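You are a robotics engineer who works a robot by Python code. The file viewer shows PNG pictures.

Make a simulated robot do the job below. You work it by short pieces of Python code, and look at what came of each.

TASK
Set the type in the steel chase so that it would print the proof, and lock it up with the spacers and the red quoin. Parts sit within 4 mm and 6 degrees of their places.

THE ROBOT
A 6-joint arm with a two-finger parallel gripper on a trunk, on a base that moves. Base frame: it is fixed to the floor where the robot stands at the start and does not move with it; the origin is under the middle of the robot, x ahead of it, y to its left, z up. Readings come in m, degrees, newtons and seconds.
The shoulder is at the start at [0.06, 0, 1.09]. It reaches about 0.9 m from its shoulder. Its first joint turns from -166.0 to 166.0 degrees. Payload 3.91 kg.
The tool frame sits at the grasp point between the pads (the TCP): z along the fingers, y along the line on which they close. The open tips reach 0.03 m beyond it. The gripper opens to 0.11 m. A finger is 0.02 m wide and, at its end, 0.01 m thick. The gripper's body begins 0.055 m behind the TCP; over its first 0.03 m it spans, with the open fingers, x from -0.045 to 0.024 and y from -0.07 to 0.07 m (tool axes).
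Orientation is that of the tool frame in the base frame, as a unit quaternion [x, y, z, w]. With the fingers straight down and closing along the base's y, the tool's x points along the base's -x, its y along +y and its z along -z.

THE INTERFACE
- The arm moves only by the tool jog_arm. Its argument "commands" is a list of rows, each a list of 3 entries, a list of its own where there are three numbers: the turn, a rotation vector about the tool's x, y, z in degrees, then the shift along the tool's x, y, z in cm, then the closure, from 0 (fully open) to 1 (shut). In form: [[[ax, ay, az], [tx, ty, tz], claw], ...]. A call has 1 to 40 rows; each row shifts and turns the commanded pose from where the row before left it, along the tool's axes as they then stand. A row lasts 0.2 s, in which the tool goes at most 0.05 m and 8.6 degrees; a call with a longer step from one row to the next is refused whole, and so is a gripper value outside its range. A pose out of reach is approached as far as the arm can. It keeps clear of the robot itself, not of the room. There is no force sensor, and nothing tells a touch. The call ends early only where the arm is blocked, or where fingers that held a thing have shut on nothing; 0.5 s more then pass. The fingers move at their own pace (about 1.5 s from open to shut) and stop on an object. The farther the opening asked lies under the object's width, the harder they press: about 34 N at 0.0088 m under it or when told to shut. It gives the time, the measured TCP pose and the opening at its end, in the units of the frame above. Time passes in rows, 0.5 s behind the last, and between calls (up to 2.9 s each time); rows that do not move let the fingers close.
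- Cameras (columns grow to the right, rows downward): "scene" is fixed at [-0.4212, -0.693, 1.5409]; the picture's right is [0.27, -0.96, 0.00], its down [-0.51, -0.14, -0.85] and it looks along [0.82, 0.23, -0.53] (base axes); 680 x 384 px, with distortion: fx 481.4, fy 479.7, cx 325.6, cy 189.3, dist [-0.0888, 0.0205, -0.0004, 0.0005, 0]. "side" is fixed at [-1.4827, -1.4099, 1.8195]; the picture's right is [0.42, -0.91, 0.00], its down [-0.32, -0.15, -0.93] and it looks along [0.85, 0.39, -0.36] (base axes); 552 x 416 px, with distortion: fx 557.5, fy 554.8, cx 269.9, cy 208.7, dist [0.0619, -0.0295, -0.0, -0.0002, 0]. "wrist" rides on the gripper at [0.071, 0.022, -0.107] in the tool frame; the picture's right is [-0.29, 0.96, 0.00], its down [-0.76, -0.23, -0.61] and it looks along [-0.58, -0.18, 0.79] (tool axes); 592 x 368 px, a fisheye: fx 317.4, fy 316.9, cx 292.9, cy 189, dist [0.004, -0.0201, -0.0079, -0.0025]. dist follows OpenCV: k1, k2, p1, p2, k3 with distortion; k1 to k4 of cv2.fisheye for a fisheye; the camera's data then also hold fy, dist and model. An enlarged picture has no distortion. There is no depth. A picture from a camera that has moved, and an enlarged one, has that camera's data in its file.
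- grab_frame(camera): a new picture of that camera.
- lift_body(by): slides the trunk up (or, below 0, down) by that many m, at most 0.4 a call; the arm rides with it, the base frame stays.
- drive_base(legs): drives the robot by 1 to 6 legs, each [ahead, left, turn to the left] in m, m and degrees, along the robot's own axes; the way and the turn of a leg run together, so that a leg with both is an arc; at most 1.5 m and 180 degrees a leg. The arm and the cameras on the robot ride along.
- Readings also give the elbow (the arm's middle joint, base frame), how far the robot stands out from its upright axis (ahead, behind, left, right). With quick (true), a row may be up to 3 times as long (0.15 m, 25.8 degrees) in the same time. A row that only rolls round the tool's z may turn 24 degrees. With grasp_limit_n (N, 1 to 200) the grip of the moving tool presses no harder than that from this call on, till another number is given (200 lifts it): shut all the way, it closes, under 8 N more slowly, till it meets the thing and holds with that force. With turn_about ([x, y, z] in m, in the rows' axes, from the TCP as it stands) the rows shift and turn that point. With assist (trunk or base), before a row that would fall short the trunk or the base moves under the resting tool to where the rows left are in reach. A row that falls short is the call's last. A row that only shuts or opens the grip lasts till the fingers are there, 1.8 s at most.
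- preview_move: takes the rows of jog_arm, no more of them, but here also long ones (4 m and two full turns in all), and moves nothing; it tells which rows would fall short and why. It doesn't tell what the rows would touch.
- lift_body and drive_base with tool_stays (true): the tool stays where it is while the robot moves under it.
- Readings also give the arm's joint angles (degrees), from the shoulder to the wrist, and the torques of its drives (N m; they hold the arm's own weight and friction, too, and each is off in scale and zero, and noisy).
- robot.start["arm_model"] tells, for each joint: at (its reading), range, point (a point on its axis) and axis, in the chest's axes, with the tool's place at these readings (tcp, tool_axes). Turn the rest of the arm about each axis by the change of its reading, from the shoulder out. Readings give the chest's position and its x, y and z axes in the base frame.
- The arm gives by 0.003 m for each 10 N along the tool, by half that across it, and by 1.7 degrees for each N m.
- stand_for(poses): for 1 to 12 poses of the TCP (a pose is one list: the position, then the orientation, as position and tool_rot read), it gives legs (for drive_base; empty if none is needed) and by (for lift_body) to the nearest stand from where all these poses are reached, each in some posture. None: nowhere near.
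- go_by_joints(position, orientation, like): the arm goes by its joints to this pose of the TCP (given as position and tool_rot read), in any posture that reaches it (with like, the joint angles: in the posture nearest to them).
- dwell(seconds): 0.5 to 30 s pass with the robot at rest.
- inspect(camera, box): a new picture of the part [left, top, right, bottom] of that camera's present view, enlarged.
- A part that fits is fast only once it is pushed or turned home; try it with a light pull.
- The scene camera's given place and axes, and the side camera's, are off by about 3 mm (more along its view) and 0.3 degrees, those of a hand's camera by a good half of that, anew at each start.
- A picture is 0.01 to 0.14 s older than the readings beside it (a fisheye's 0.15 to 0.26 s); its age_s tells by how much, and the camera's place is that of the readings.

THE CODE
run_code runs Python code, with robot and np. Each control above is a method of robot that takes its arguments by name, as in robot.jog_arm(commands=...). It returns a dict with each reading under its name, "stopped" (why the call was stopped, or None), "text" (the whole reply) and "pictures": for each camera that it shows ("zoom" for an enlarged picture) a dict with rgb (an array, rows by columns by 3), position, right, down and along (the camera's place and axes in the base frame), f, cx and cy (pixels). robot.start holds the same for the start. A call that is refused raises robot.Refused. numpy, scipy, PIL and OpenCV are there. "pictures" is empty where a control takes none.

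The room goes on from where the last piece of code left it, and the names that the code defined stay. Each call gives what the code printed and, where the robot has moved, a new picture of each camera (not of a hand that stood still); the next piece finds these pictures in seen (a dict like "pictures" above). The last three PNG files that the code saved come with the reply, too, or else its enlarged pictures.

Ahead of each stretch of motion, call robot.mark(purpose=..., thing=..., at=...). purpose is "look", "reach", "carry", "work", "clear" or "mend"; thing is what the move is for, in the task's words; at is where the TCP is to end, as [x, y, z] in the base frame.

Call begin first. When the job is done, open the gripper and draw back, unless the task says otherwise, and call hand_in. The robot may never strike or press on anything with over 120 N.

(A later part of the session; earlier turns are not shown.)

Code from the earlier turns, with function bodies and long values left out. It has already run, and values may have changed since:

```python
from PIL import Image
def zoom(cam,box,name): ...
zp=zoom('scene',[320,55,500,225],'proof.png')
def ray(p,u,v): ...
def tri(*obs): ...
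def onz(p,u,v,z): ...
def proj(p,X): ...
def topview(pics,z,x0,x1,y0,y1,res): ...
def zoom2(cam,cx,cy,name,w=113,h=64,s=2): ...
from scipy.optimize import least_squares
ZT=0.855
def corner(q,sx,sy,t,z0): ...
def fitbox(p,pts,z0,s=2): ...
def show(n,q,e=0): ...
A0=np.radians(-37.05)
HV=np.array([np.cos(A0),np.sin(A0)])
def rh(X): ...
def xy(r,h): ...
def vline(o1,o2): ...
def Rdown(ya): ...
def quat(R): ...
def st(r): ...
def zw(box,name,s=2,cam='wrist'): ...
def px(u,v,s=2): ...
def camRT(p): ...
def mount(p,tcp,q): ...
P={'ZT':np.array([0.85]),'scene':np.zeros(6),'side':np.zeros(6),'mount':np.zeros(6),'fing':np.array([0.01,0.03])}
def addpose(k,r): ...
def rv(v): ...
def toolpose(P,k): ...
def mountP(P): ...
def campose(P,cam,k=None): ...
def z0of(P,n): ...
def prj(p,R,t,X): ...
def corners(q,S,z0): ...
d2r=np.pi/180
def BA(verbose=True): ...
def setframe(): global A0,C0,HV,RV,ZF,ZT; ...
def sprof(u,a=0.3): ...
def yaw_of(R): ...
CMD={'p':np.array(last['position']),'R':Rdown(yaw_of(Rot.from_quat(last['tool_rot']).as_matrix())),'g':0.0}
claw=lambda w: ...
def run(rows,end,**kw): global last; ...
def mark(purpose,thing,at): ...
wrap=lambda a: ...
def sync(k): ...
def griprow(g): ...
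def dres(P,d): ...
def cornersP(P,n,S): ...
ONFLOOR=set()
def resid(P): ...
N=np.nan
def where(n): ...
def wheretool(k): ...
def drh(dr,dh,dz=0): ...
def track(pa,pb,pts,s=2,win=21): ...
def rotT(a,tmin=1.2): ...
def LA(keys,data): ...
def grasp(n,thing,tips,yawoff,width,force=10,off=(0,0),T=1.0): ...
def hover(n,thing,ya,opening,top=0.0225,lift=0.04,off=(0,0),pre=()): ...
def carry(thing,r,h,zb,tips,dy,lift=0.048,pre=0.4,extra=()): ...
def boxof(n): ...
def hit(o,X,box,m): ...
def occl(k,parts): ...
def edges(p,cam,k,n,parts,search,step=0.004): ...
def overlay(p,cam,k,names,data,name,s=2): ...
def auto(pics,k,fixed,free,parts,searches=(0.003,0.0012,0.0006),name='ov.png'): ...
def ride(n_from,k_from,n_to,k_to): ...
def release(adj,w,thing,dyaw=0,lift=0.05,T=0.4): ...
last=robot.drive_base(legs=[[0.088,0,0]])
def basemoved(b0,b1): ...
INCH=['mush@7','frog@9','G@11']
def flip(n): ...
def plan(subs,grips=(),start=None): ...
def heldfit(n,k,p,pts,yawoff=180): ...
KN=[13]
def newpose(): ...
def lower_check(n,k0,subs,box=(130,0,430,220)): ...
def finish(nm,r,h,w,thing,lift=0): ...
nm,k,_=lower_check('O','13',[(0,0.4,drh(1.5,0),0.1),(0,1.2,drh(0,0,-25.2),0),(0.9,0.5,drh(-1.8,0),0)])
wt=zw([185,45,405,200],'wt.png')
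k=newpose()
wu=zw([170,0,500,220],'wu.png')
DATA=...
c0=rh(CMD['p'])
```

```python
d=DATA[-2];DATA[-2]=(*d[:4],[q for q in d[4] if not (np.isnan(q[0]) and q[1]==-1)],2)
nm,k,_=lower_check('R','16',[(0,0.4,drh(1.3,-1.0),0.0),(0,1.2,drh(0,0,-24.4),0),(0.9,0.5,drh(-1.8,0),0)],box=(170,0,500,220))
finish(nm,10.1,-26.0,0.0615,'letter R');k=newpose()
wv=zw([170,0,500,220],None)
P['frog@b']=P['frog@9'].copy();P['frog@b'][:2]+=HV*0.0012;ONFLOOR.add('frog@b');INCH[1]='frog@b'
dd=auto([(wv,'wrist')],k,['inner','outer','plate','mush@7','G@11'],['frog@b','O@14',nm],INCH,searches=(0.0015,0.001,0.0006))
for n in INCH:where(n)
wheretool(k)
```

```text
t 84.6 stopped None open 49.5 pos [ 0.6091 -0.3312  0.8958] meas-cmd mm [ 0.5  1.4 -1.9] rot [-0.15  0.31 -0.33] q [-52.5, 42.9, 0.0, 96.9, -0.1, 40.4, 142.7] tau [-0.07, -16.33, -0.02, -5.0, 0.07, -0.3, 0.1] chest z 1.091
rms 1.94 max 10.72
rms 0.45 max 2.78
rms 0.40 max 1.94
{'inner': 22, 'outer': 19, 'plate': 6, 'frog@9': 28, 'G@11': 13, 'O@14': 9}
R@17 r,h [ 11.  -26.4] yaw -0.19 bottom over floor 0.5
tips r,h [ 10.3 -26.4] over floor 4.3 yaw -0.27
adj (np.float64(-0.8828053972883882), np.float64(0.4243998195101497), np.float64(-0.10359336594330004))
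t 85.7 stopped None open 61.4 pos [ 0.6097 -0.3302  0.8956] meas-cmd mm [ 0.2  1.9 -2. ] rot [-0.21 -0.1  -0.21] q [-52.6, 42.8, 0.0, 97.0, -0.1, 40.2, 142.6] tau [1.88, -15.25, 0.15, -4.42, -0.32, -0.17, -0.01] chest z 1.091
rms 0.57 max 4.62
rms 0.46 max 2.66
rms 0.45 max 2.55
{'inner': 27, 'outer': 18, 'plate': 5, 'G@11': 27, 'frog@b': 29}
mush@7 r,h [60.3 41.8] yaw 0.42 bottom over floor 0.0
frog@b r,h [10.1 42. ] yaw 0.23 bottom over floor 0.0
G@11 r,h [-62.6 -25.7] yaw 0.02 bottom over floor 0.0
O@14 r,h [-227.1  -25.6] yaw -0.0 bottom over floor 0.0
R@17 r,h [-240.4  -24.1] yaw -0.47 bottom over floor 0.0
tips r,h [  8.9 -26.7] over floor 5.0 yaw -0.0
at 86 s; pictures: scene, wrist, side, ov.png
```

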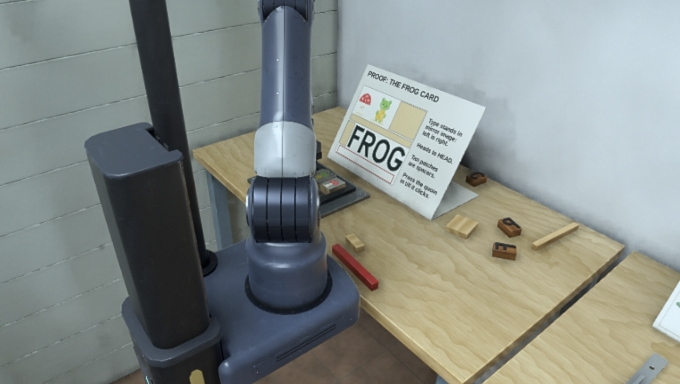

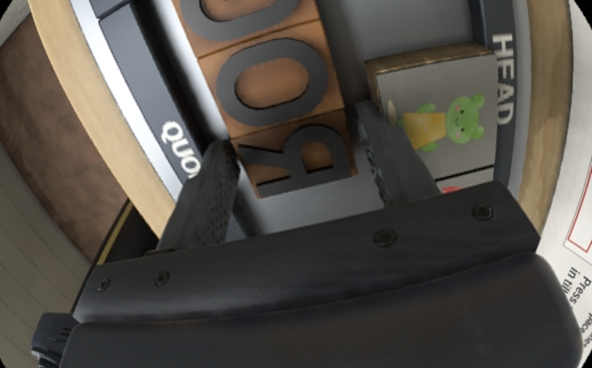

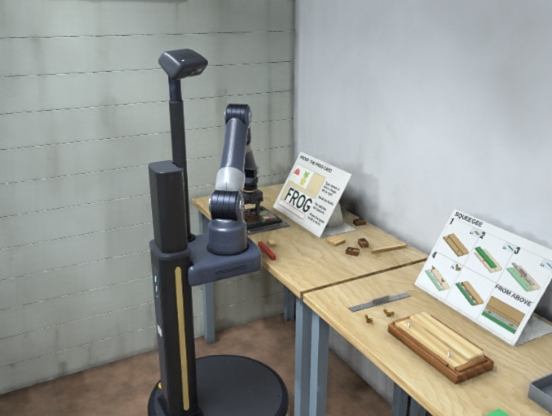

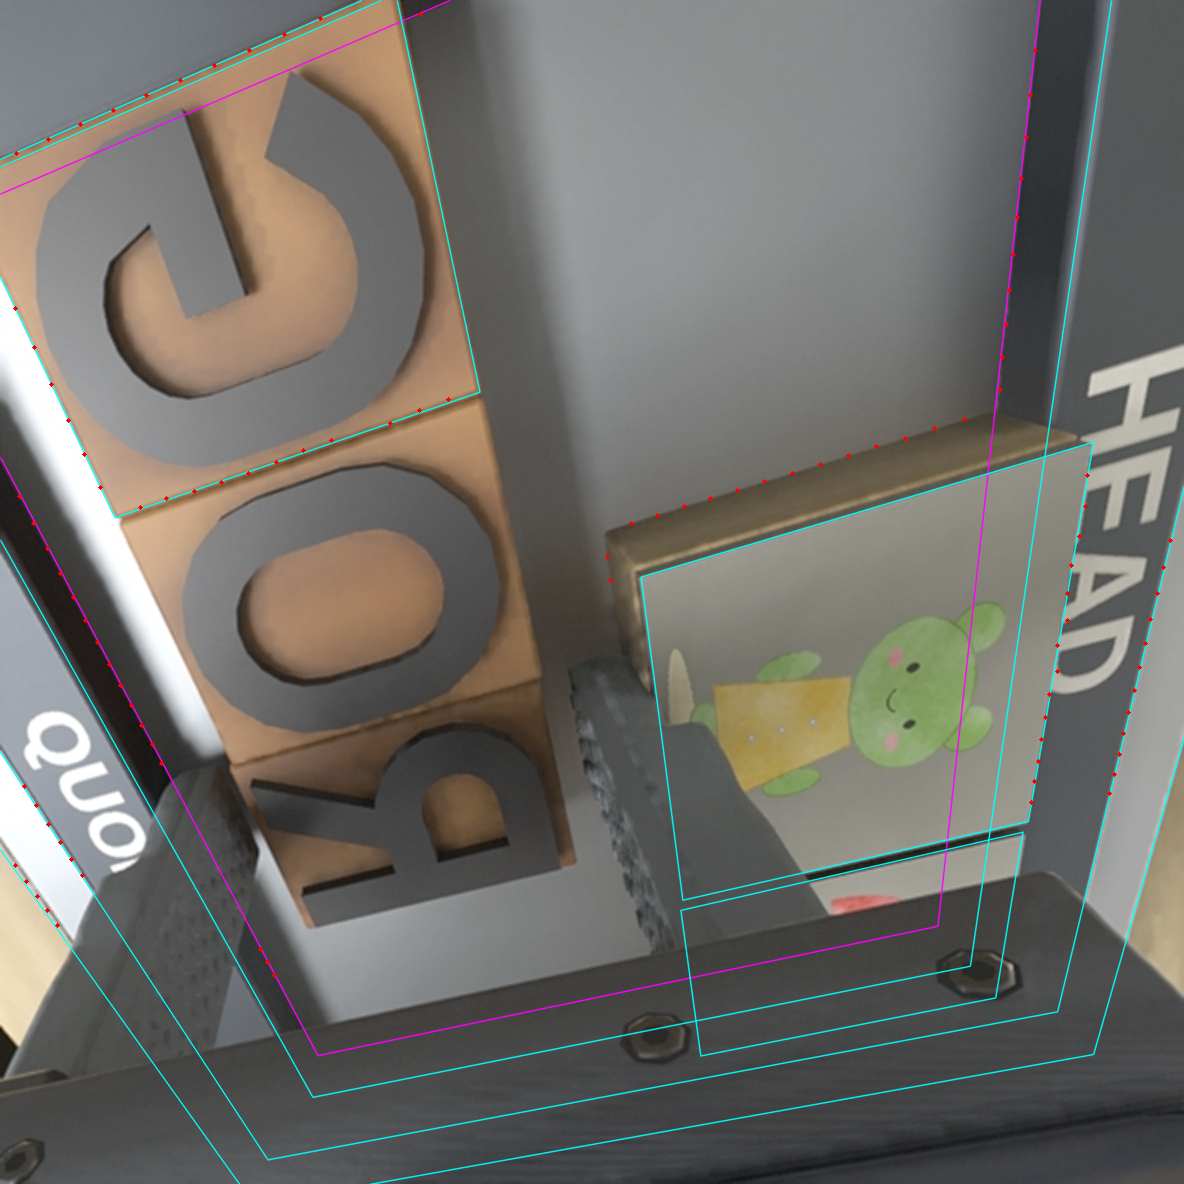

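```python
def LA(keys,data):
    sz=np.cumsum([0]+[len(P[k]) for k in keys]);P0={k:P[k].copy() for k in keys}
    def un(x):
        Q=dict(P);Q.update({k:x[sz[i]:sz[i+1]] for i,k in enumerate(keys)});return Q
    def f(x):
        Q=un(x);r=[dres(Q,d) for d in data]
        for k in keys:
            if k.startswith('pose_'):r.append(Q[k]/np.array([.13*d2r]*3+[.001]*3))
            elif '@' in k:r.append((Q[k]-P0[k])/[.002,.002,.03,.003])
            if k in ONFLOOR:r.append([(Q[k][3]-z0of(Q,'inner'))/.00005])
        return np.concatenate(r)
    r=least_squares(f,np.concatenate([P[k] for k in keys]),loss='soft_l1',f_scale=2,x_scale='jac')
    P.update({k:v.copy() for k,v in un(r.x).items()});print('rms %.2f max %.2f'%(np.sqrt(np.mean(r.fun**2)),np.abs(r.fun).max()),end='; ')
    DATA.extend(data)
P['O@14']=np.r_[xy(-0.0255,-0.0255),A0,ZF];P['O@b']=P['O@14'].copy();ONFLOOR.add('O@b');INCH[3]='O@b';P['R@17']=np.r_[xy(0.010,-0.026),A0,ZF]
LA(['O@b','R@17'],[(wv,'wrist',k,'O@b',[(-1,1,1,483,396),(-1,-1,1,119,522),(1,1,1,541,680),(1,-1,1,235,762)],2),(wv,'wrist',k,'R@17',[(-1,1,1,540,684),(-1,-1,1,229,767),(1,1,1,577,861),(1,-1,1,308,929)],2)]);del DATA[-2:]
where('O@b');where('R@17')
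def hover(n,thing,ya,opening,top=0.0225,lift=0.045,off=(0,0),narrow=None):
    q=P[n];tg=np.r_[q[:2]+np.array(off),ZT+top+0.014+0.03];d=tg-CMD['p'];dy=ya;T=max(rotT(dy),np.ceil((np.linalg.norm(d[:2])/0.22+0.5)/0.2)*0.2)
    s=dict(CMD);r0=[]
    if narrow:s['g']=claw(narrow);r0=griprow(s['g'])
    rows,end,path=plan([(0,0.8,[0,0,lift],0),(0.6,T,[d[0],d[1],0],dy),(T-0.4,1.0,[0,0,d[2]-lift],0)],[(1.0,claw(opening))],start=s);rows=r0+rows
    pv=robot.preview_move(commands=rows)['text'];assert pv.startswith('every row'),pv
    mark('reach',thing,np.r_[tg[:2],ZT+0.035]);run(rows,end)
hover('F','letter F',wrap(np.degrees(P['F'][2])-yaw_of(CMD['R'])),0.066,narrow=0.056);k=newpose();print(k)
ww=zw([185,45,405,200],'ww.png')
```

```text
rms 1.03 max 2.96; O@b r,h [-25.6 -25.3] yaw 0.01 bottom over floor 0.0
R@17 r,h [ 11. -26.] yaw 0.01 bottom over floor 0.0
t 91.3 stopped None open 65.9 pos [ 0.4878 -0.8519  0.9169] meas-cmd mm [-0.4 -0.8  0.4] rot [ 0.12  0.23 -0.35] q [18.0, 48.4, 0.0, 80.1, -0.1, 51.6, -53.4] tau [0.13, -19.19, 0.37, -4.8, -0.03, 0.0, 0.08] chest z 1.0906
19
at 91 s; pictures: scene, wrist, side, ww.png
```

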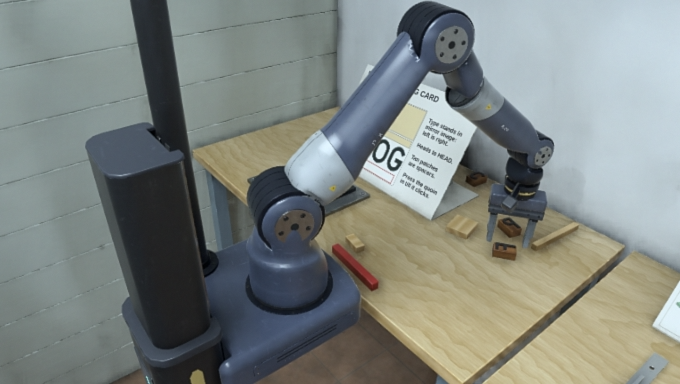

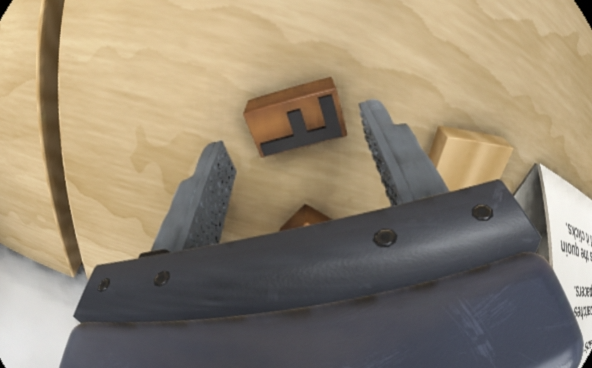

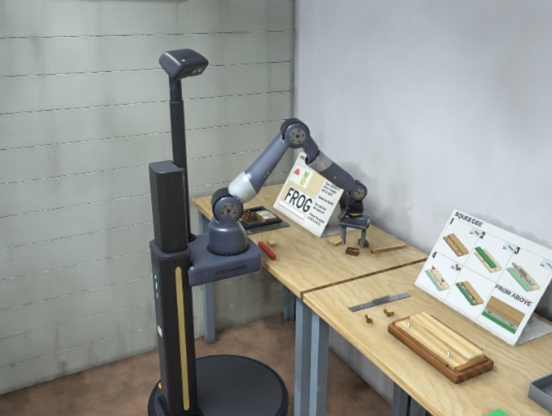

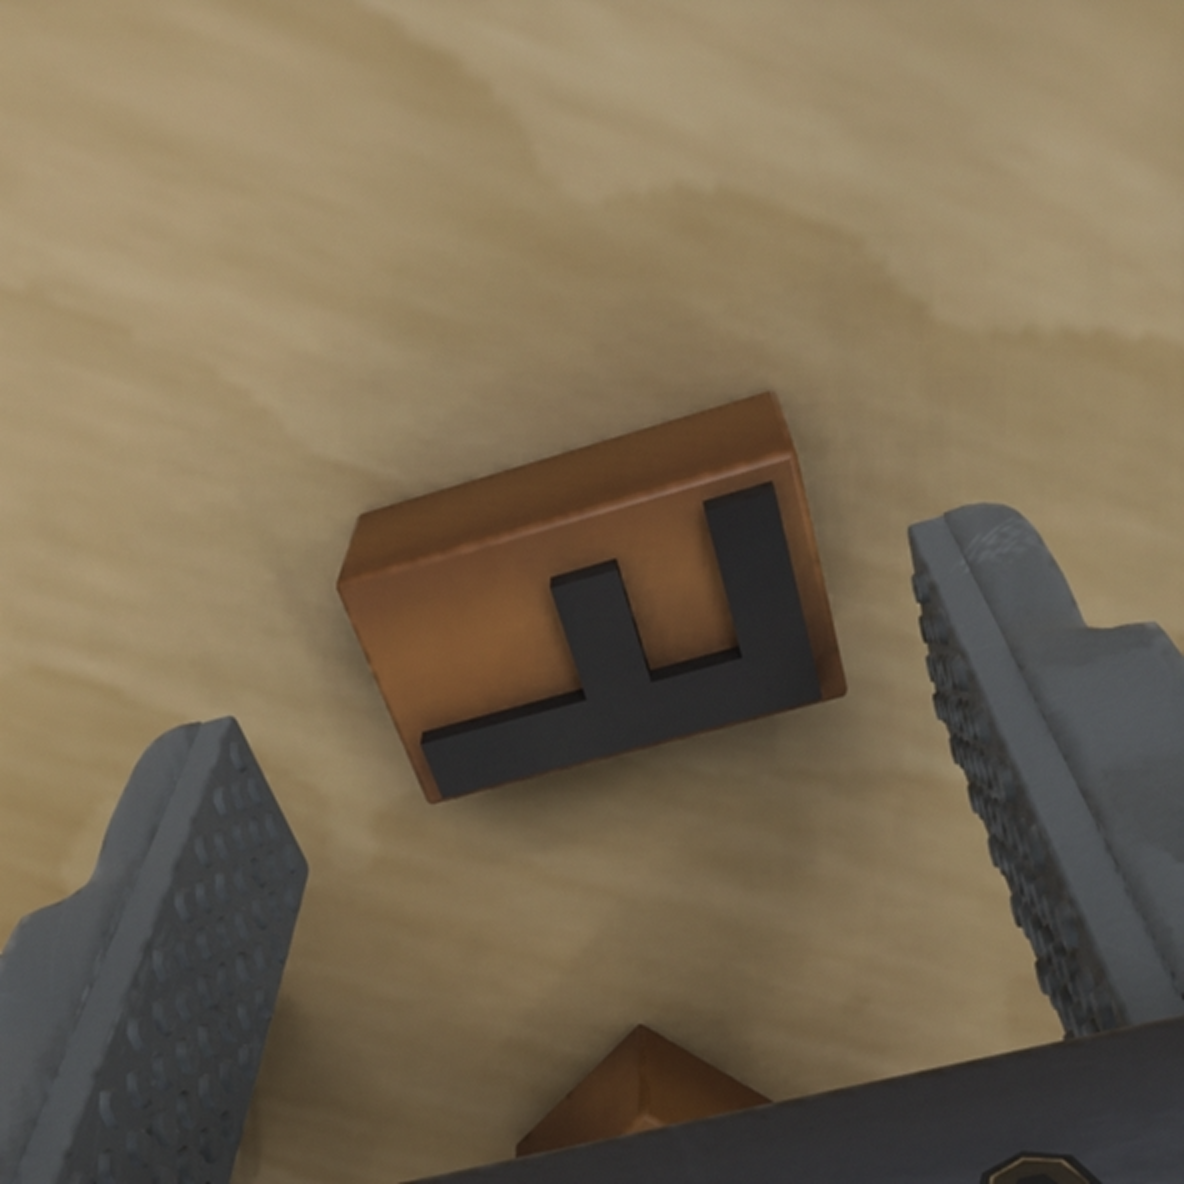

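```python
LA(['pose_19'],[(ww,'wrist','19','F',[(-1,-1,1,336,585),(-1,1,1,795,451),(1,1,1,848,694),(1,-1,1,429,804),(-1,-1,0,359,515),(-1,1,0,775,389)],2),
(ww,'wrist','19','P',[(-1,-1,0,640,1023)],2)])
sync('19')
grasp('F','letter F',0.0045,0,0.0494)
carry('letter F',45.0,-26.5,26,4.5,wrap(np.degrees(A0)-yaw_of(CMD['R'])));k=newpose();print(k)
wx=zw([170,0,500,220],'wx.png')
```

```text
rms 0.90 max 1.79; true-cmd [-1.1781 -1.0649 -0.0792] yaw -0.26595765320763576
t 94.5 stopped None open 49.4 pos [ 0.4892 -0.8492  0.8834] meas-cmd mm [ 1.   1.9 -1.1] rot [ 0.    0.34 -0.35] q [17.6, 52.0, 0.0, 80.3, -0.4, 47.8, -52.8] tau [1.1, -18.3, 0.01, -4.55, -0.13, -0.04, -0.02] chest z 1.0906
t 100.0 stopped None open 49.4 pos [ 0.5921 -0.3596  0.9194] meas-cmd mm [ 3.5  0.8 -2.7] rot [ 0.1   0.05 -0.12] q [-49.3, 37.3, 0.0, 101.7, 0.2, 41.0, 139.2] tau [1.1, -15.77, 0.01, -4.1, -0.04, 0.12, 0.0] chest z 1.0911
20
at 100 s; pictures: scene, wrist, side, wx.png
```

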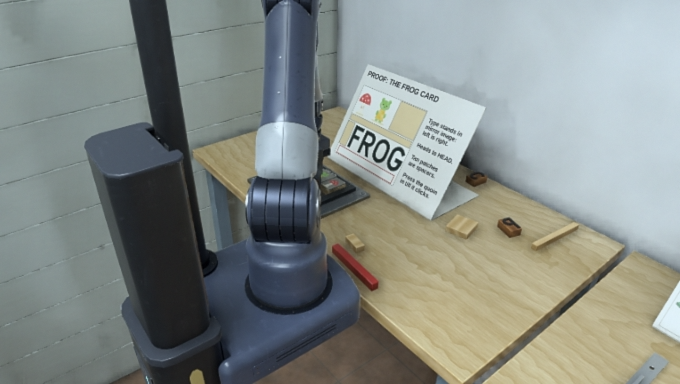

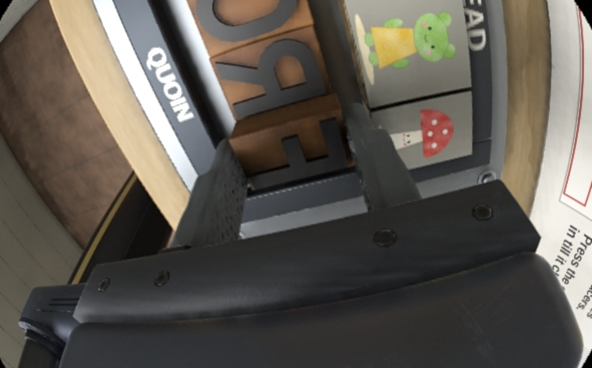

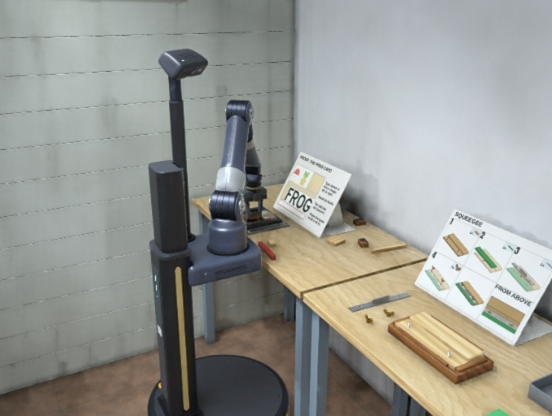

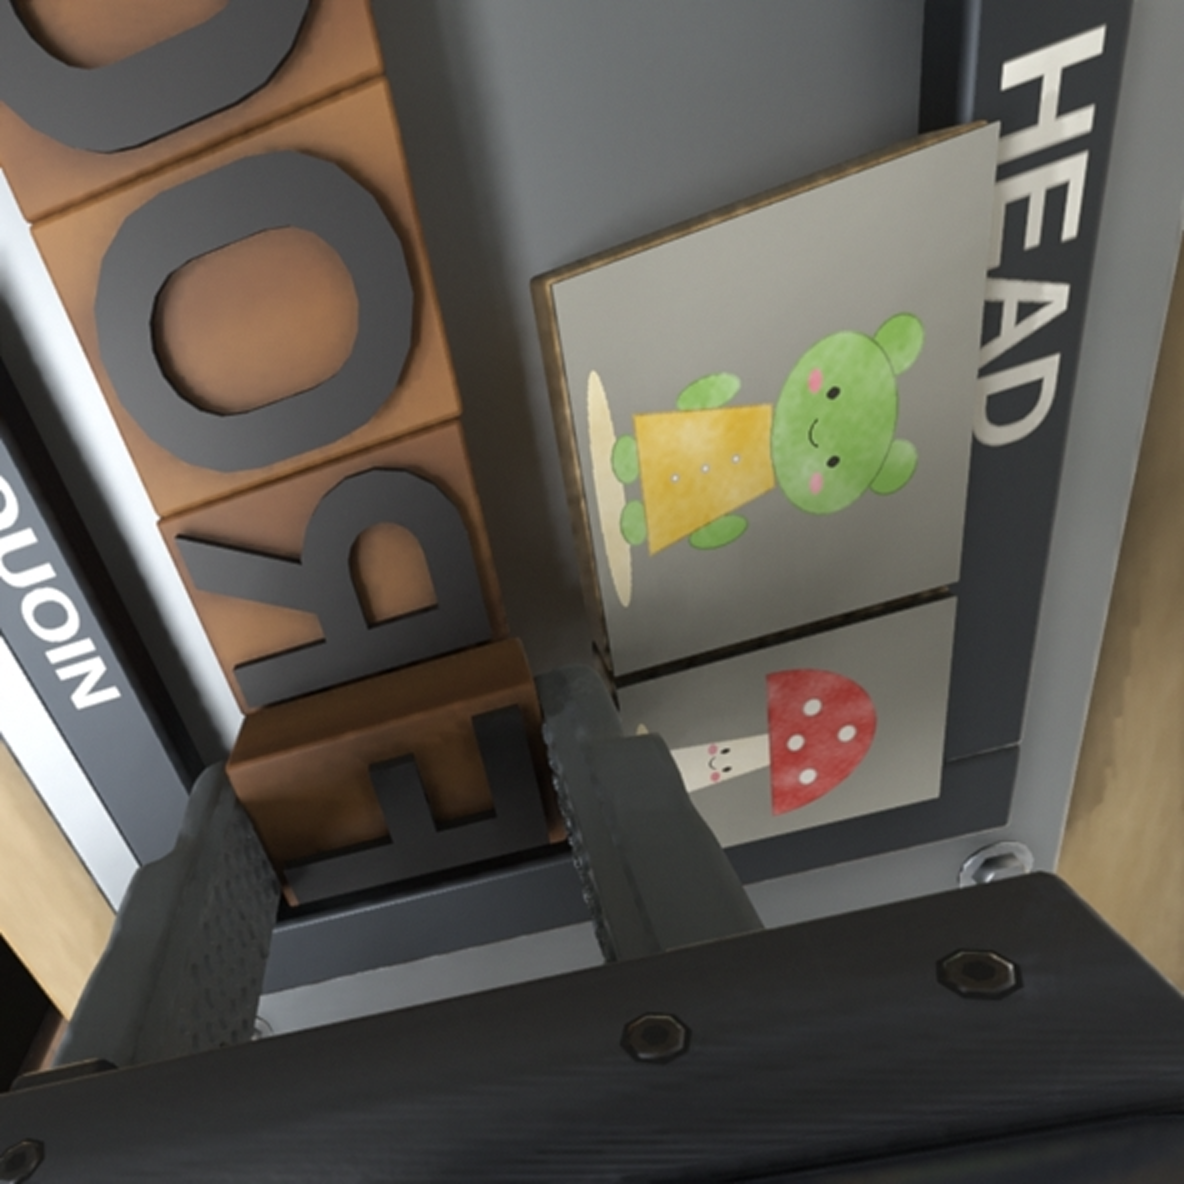

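```python
Fpts=[(-1,-1,1,226,767),(-1,1,1,534,679),(1,-1,1,291,907),(-1,-1,0,244,718),(-1,1,0,520,636)]
heldfit('F','20',wx,Fpts,0)
dd=auto([(wx,'wrist')],'20',['inner','outer','plate']+INCH,[],INCH+['F@20'],name=None)
n0=len(DATA)
LA(['pose_20','frog@b','O@b','R@17'],[d for d in dd if '@' not in d[3]]+[(wx,'wrist','20','frog@b',[(-1,-1,1,552,285),(-1,1,1,1000,121),(1,1,1,958,581),(1,-1,1,615,676)],2),
(wx,'wrist','20','mush@7',[(-1,1,1,957,596),(1,1,1,940,797),(-1,-1,1,617,689)],2),(wx,'wrist','20','G@11',[(1,1,1,384,71),(1,-1,1,27,221)],2),
(wx,'wrist','20','O@b',[(-1,1,1,386,77),(-1,-1,1,31,228),(1,1,1,463,414),(1,-1,1,159,517)],2),(wx,'wrist','20','R@17',[(-1,1,1,460,420),(-1,-1,1,156,523)],2)]);del DATA[n0:]
for n in INCH:where(n)
heldfit('F','20',wx,Fpts,0);wheretool('20');print(rh(CMD['p'])*1e3)
```

```text
in hand x,y,depth,yaw [1.2052 0.0741 3.7399 1.4393] res max 2.2
F@20 r,h [ 41.  -24.2] yaw -0.04 bottom over floor 24.1
rms 1.75 max 8.84; rms 0.68 max 4.74; rms 0.57 max 4.65; {'inner': 22, 'outer': 40, 'plate': 35, 'mush@7': 11, 'frog@b': 48, 'G@11': 1, 'O@b': 9, 'R@17': 8}
rms 0.56 max 2.29; mush@7 r,h [60.3 41.8] yaw 0.42 bottom over floor 0.0
frog@b r,h [10.  41.8] yaw 0.16 bottom over floor 0.0
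G@11 r,h [-62.6 -25.7] yaw 0.02 bottom over floor 0.0
O@b r,h [-25.7 -25.4] yaw -0.01 bottom over floor 0.0
R@17 r,h [ 10.9 -26.2] yaw -0.08 bottom over floor 0.0
in hand x,y,depth,yaw [1.228  0.0898 3.7357 1.716 ] res max 2.5
F@20 r,h [ 40.5 -24.5] yaw -0.01 bottom over floor 24.5
tips r,h [ 41.7 -24.6] over floor 28.2 yaw -0.11
[ 45.    -26.5   922.105]
at 100 s; pictures: none, as the robot has not moved
```

```python
nm,k,_=lower_check('F','20',[(0,0.4,drh(4.0,-1.6),0.0),(0.3,1.1,drh(0,0,-23.0),0),(1.1,0.5,drh(-1.8,0),0)],box=(170,0,500,220))
finish(nm,42.0,-26.0,0.0545,'letter F')
# the square's long side (61.6) lies across the chase: relabel so that 'head' runs along its 55 mm side
q=P['square'];P['square']=np.array([q[0],q[1],q[2]+np.pi/2,q[4],q[3],q[5]])
for i,d in enumerate(DATA):
    if d[3]=='square':DATA[i]=(*d[:4],[(b,-a,*r) for a,b,*r in d[4]],d[5]);print(np.abs(dres(P,DATA[i])).max())
hover('square','square spacer',wrap(np.degrees(P['square'][2])-yaw_of(CMD['R'])),0.072,top=0.017);k=newpose();print(k)
wy=zw([185,25,405,190],'wy.png')
```

```text
t 101.7 stopped None open 49.4 pos [ 0.5886 -0.362   0.8963] meas-cmd mm [ 2.6 -0.8 -2.8] rot [ 0.1   0.05 -0.12] q [-49.2, 40.2, 0.0, 102.6, 0.2, 37.2, 139.0] tau [0.31, -15.5, 0.11, -4.03, -0.01, -0.01, 0.08] chest z 1.0911
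rms 2.18 max 10.00; rms 0.98 max 6.98; rms 0.74 max 6.51; {'inner': 28, 'outer': 20, 'plate': 2, 'mush@7': 8, 'frog@b': 50, 'O@b': 6, 'R@17': 8}
F@21 r,h [ 43.7 -25.6] yaw 0.16 bottom over floor 3.1
tips r,h [ 44.9 -25.7] over floor 6.8 yaw 0.06
adj (np.float64(-1.739318889157687), np.float64(-0.3665758813746045), np.float64(-2.6880424857775425))
t 102.7 stopped None open 54.4 pos [ 0.5891 -0.3588  0.8943] meas-cmd mm [ 2.3  0.7 -2.1] rot [ 0.    0.   -0.07] q [-49.4, 40.6, 0.0, 102.4, 0.2, 37.0, 139.3] tau [0.29, -15.07, 0.1, -3.77, -0.03, 0.02, 0.03] chest z 1.091
1.259216337477541
1.7333618680790779
0.6552110241600874
t 107.4 stopped None open 72.2 pos [ 0.5653 -0.7507  0.9115] meas-cmd mm [2.2 3.8 0.5] rot [-0.11  0.02 -0.39] q [3.3, 46.5, 0.0, 85.3, -0.1, 48.1, -17.1] tau [0.32, -18.24, 0.15, -4.76, -0.01, 0.14, 0.07] chest z 1.0889
22
at 107 s; pictures: scene, wrist, side, ov.png, wy.png
```

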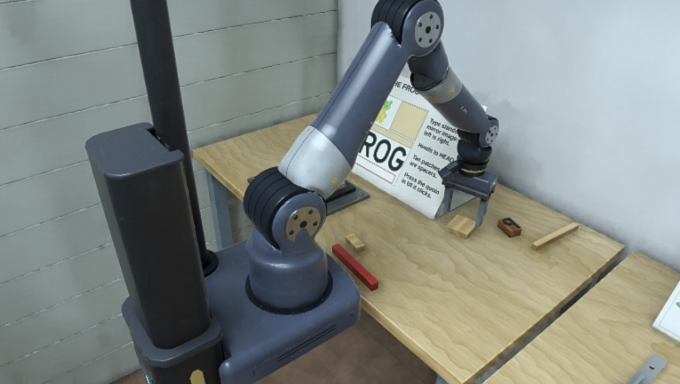

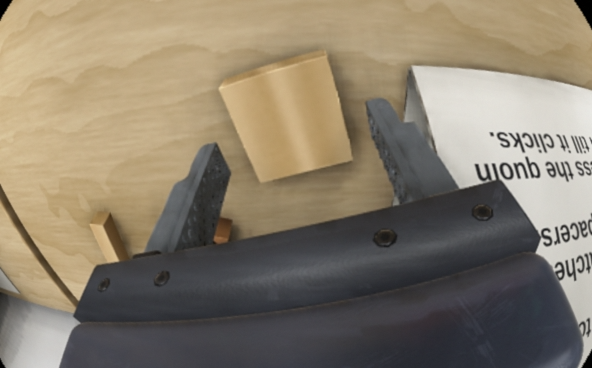

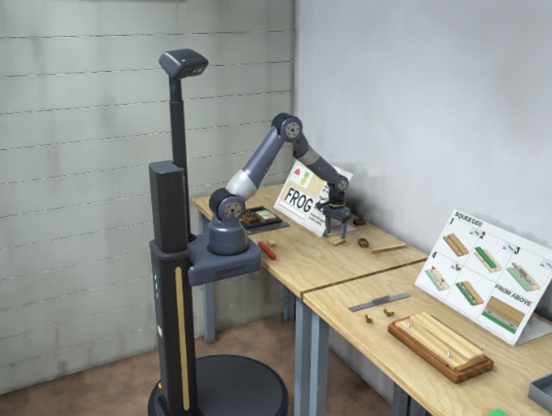

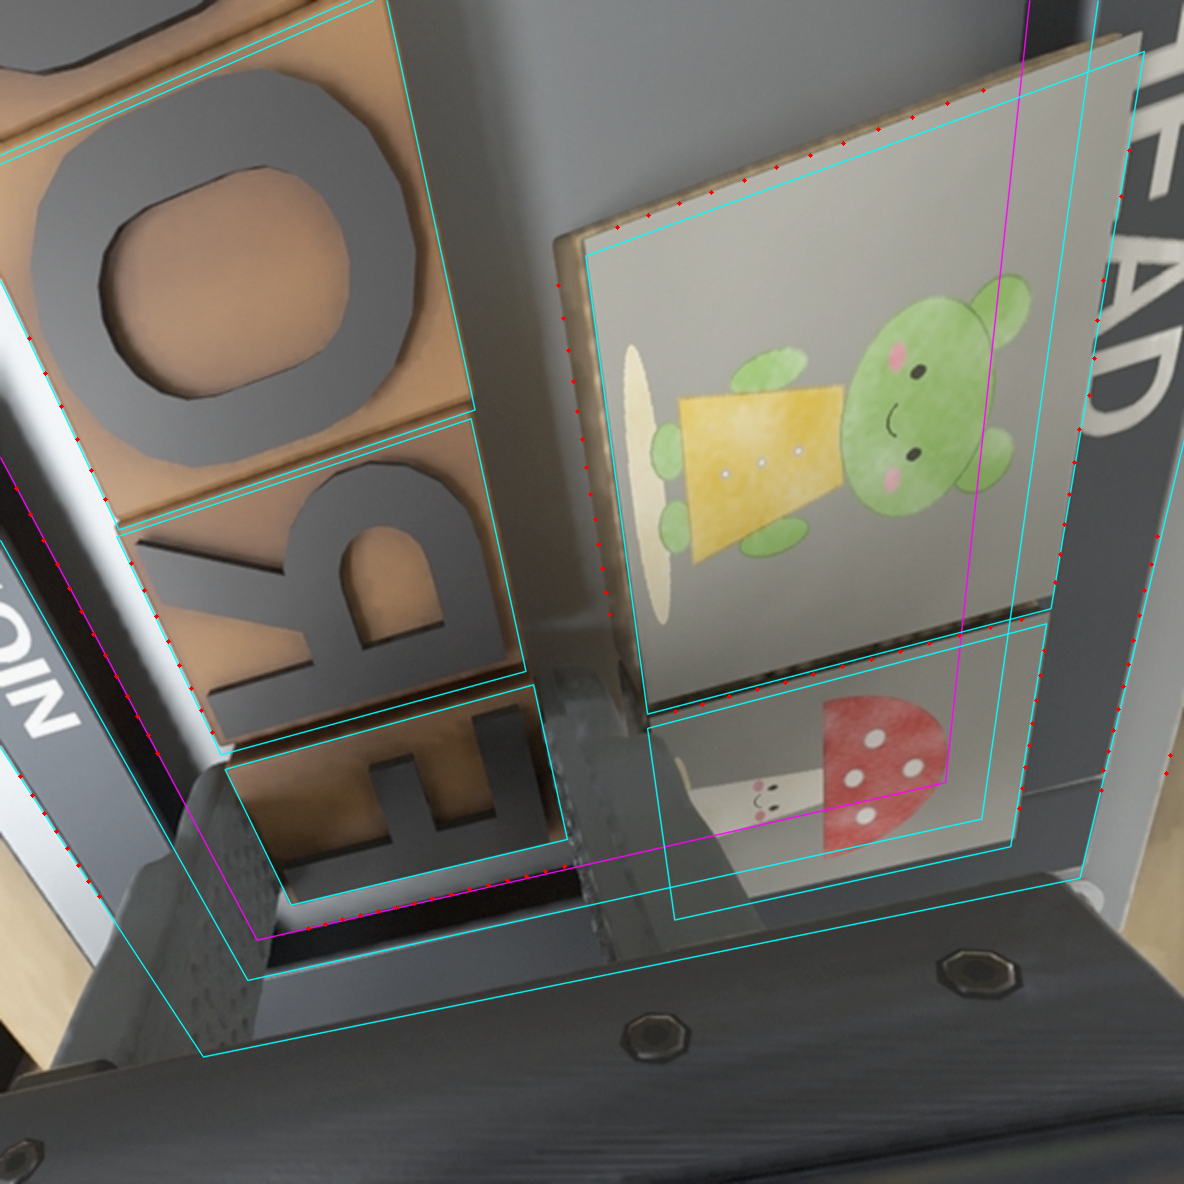

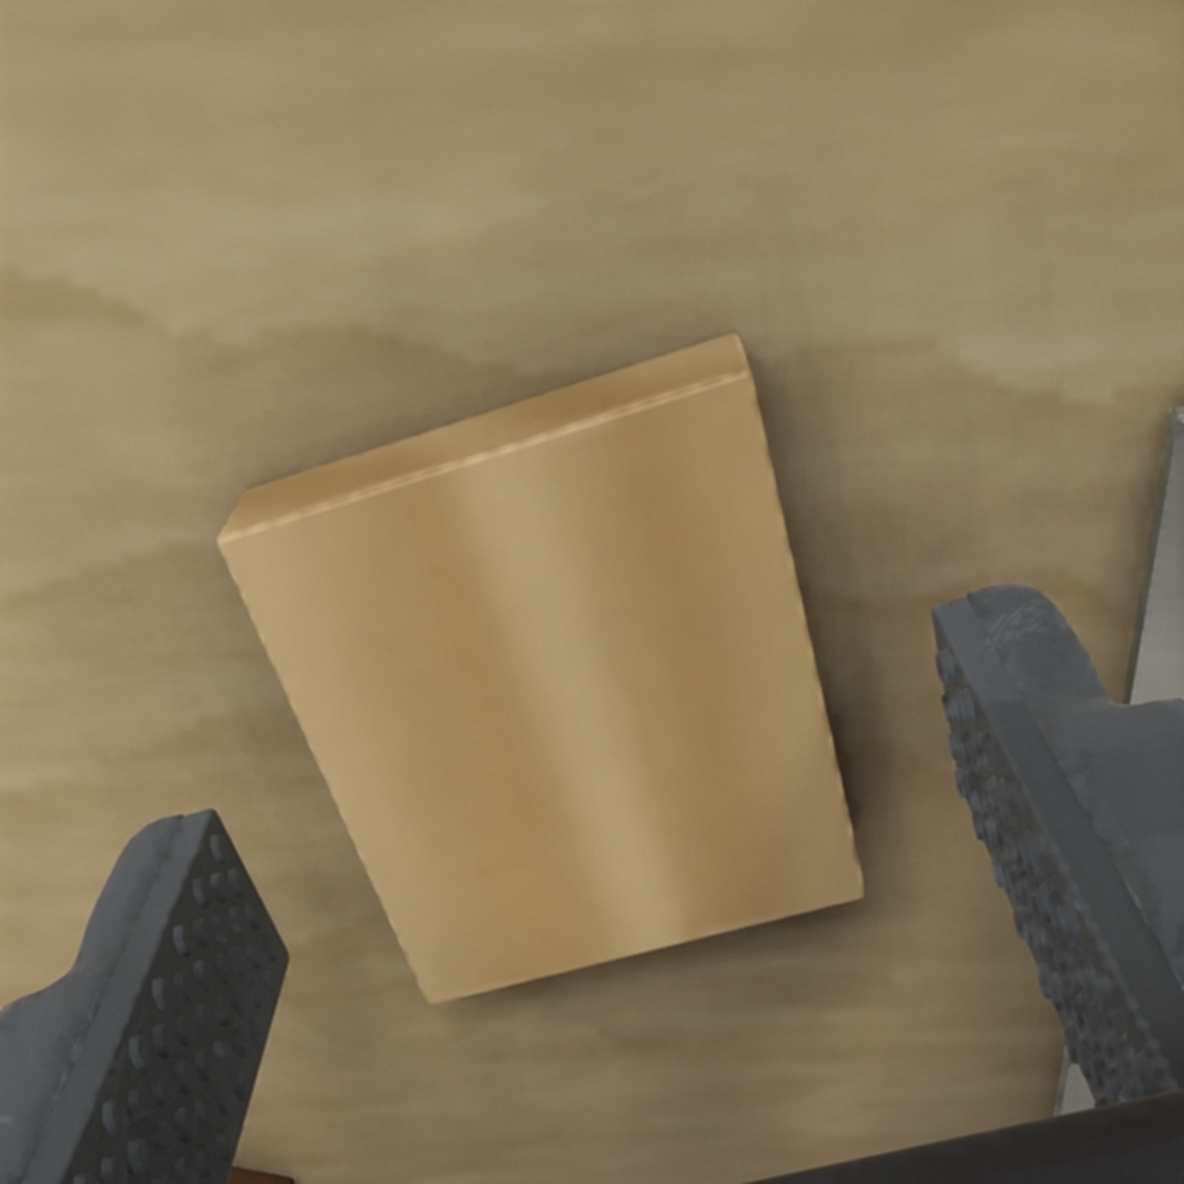

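```python
LA(['pose_22'],[(wy,'wrist','22','square',[(-1,-1,1,216,540),(-1,1,1,752,372),(1,1,1,865,897),(1,-1,1,429,1005),(-1,-1,0,245,491),(-1,1,0,739,332)],2)])
sync('22')
grasp('square','square spacer',0.0072,0,0.0553)
tg=np.r_[xy(-0.0505,0.041),ZF+0.027+0.0072+0.03];d=(rh(tg)-rh(CMD['p']))*1e3;dy=wrap(np.degrees(A0)+180-yaw_of(CMD['R']))
rows,end,path=plan([(0,1.0,drh(0,0,48),0),(0.2,1.3,drh(0,d[1]),0),(0.9,2.5,drh(d[0],0),dy),(3.1,0.5,drh(0,0,d[2]-48),0)])
pv=robot.preview_move(commands=rows)['text'];assert pv.startswith('every row'),pv
assert all(p[1]<0.1 for p in path if p[0]<0.37)
mark('carry','square spacer',tg-[0,0,0.02]);run(rows,end);k=newpose();print(k)
wz=zw([150,0,470,230],'wz.png')
```

```text
rms 1.13 max 1.92; true-cmd [ 0.9015  1.8824 -0.9085] yaw -0.1479238063014634
t 110.2 stopped None open 55.5 pos [ 0.5644 -0.7569  0.8864] meas-cmd mm [ 1.3 -2.4 -0.8] rot [ 0.05  0.22 -0.28] q [3.7, 49.5, 0.0, 85.0, -0.2, 45.7, -17.4] tau [1.18, -17.7, 0.17, -4.34, -0.1, 0.01, 0.0] chest z 1.0889
t 114.7 stopped None open 55.5 pos [ 0.702  -0.3263  0.9265] meas-cmd mm [ 1.9 -1.3  0.7] rot [-0.1   0.46 -0.22] q [-50.5, 49.0, 0.0, 76.6, -0.1, 54.6, -39.3] tau [0.72, -19.74, 0.04, -5.58, 0.01, 0.07, -0.04] chest z 1.0893
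23
at 115 s; pictures: scene, wrist, side, wz.png
```

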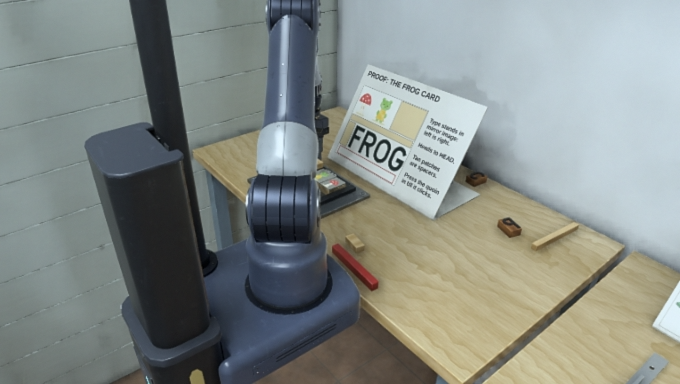

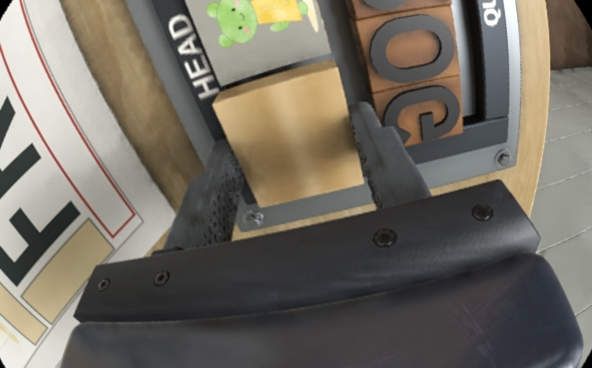

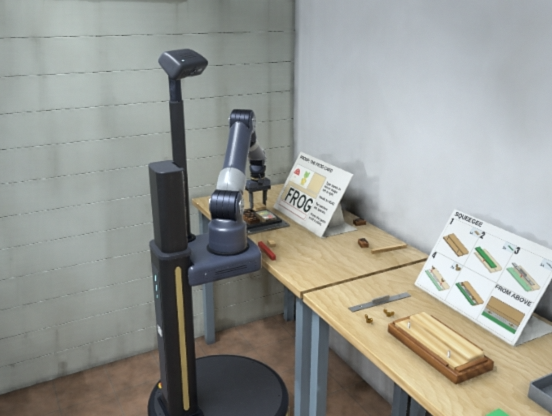

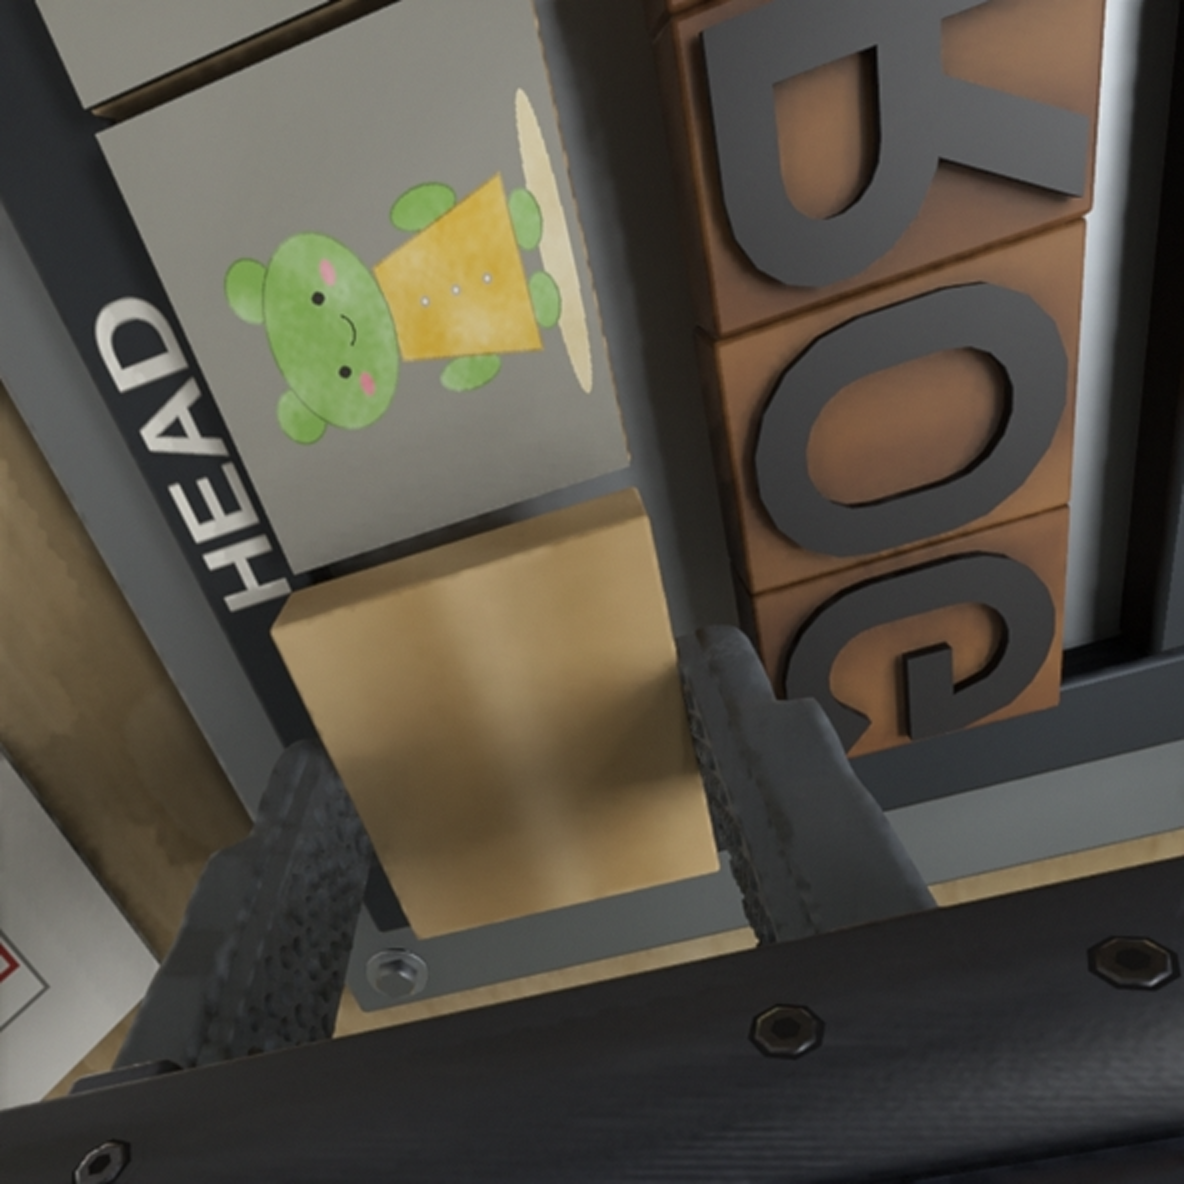

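```python
zp2=zw([320,55,500,225],None,cam='scene')
Image.fromarray(np.vstack([zp['rgb'],zp2['rgb']])).save('cardcmp.png')
Spts=[(1,1,1,270,631),(1,-1,1,646,515),(-1,-1,1,719,870),(-1,1,1,418,939),(1,1,0,290,594),(1,-1,0,637,486)]
heldfit('square','23',wz,Spts,180)
dd=auto([(wz,'wrist')],'23',['inner','outer','plate']+INCH,[],INCH+['square@23'],name=None)
n0=len(DATA)
LA(['pose_23'],[d for d in dd if '@' not in d[3]]+[(wz,'wrist','23','frog@b',[(1,1,1,95,135),(-1,1,1,294,575),(-1,-1,1,630,465)],2),
(wz,'wrist','23','mush@7',[(-1,1,1,85,109)],2),(wz,'wrist','23','G@11',[(-1,-1,1,1059,704)],2),
(wz,'wrist','23','O@b',[(1,1,1,714,341),(1,-1,1,1086,217),(-1,-1,1,1069,503),(-1,1,1,752,593)],2)]);del DATA[n0:]
heldfit('square','23',wz,Spts,180);wheretool('23');print(rh(CMD['p'])*1e3)
# width of the spacer from this close view
Rc,tc=campose(P,'wrist','23');zt_=P['square@23'][3]+P['square'][5]
def backz(p,k,u,v,z,cam='wrist'):
    Rc,tc=campose(P,cam,k);a=px(u,v);d=Rc@np.array([(a[0]-p['cx'])/p['f'],(a[1]-p['cy'])/p['f'],1]);return np.round(rh((tc+d*(z-tc[2])/d[2])[:2])*1e3,1)
print([backz(wz,'23',u,v,zt_) for *_,u,v in Spts[:4]])
```

```text
in hand x,y,depth,yaw [ 0.1754 -0.0589  7.1825 -0.6115] res max 1.7
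square@23 r,h [-50.2  43.1] yaw -0.26 bottom over floor 27.7
rms 2.71 max 10.51; rms 0.27 max 1.29; rms 0.26 max 1.28; {'inner': 22, 'outer': 35, 'plate': 19, 'mush@7': 2, 'frog@b': 49, 'G@11': 1, 'O@b': 7}
rms 0.36 max 2.24; in hand x,y,depth,yaw [ 0.1912 -0.0526  7.1681 -0.5305] res max 1.6
square@23 r,h [-51.2  42.2] yaw -0.29 bottom over floor 26.5
tips r,h [-51.4  42.2] over floor 33.7 yaw 179.74
[-50.5    41.    925.805]
[array([-20.4,  69.9]), array([-20.6,  14.6]), array([-82. ,  14.8]), array([-81.4,  70. ])]
at 115 s; pictures: cardcmp.png
```

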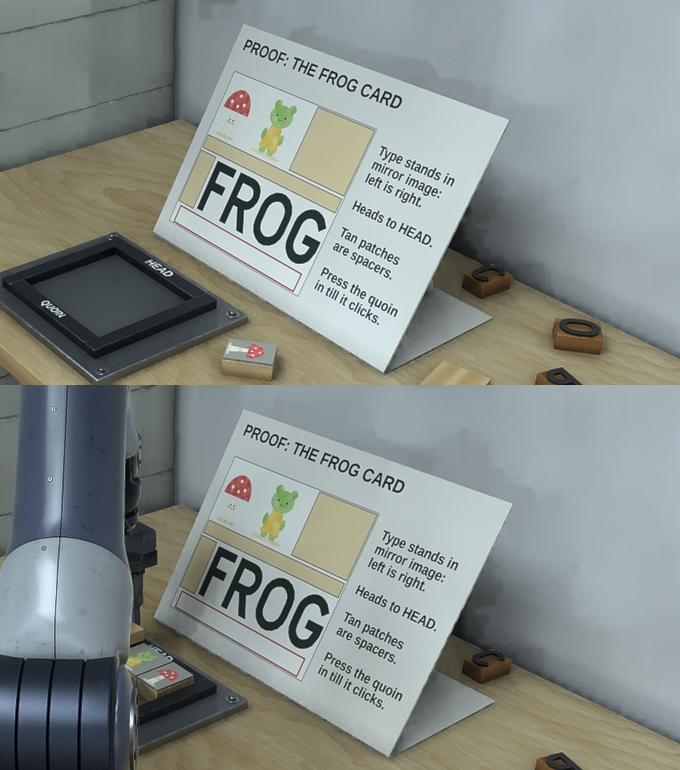

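```python
rows,end,_=plan([(0,0.4,drh(0,-1.1),0.3),(0,0.8,drh(0,0,-11.8),0),(0.6,0.6,drh(3.6,0),0)])
run(rows,end);k=newpose();print(k)
xa=zw([150,0,470,230],None)
ride('square@23','23','square@24','24')
P['frog@c']=np.r_[xy(0.0115,0.0419),A0,ZF];ONFLOOR.add('frog@c');INCH[1]='frog@c'
dd=auto([(xa,'wrist')],k,['inner','outer','plate','G@11','O@b'],['frog@c'],INCH+['square@24'],name=None,searches=(0.002,0.001,0.0006))
ride('square@23','23','square@24','24');where('frog@c');where('square@24');wheretool(k)
overlay(xa,'wrist',k,['inner','outer']+INCH+['square@24'],dd,'ov.png')
```

```text
t 116.1 stopped None open 55.5 pos [ 0.7008 -0.3265  0.9135] meas-cmd mm [ 3.8  0.7 -0.5] rot [-0.05  0.1  -0.16] q [-50.4, 49.9, 0.0, 77.7, 0.0, 52.4, -39.8] tau [1.96, -19.67, 0.17, -4.15, -0.36, 0.52, -0.07] chest z 1.0893
24
rms 0.91 max 5.84; rms 0.24 max 1.05; rms 0.24 max 1.10; {'inner': 8, 'outer': 17, 'plate': 17, 'O@b': 6, 'frog@c': 40}
frog@c r,h [11.5 41.4] yaw 0.29 bottom over floor 0.0
square@24 r,h [-48.4  41.9] yaw 0.16 bottom over floor 14.0
tips r,h [-48.6  41.9] over floor 21.2 yaw -179.81
at 116 s; pictures: scene, wrist, side, ov.png
```

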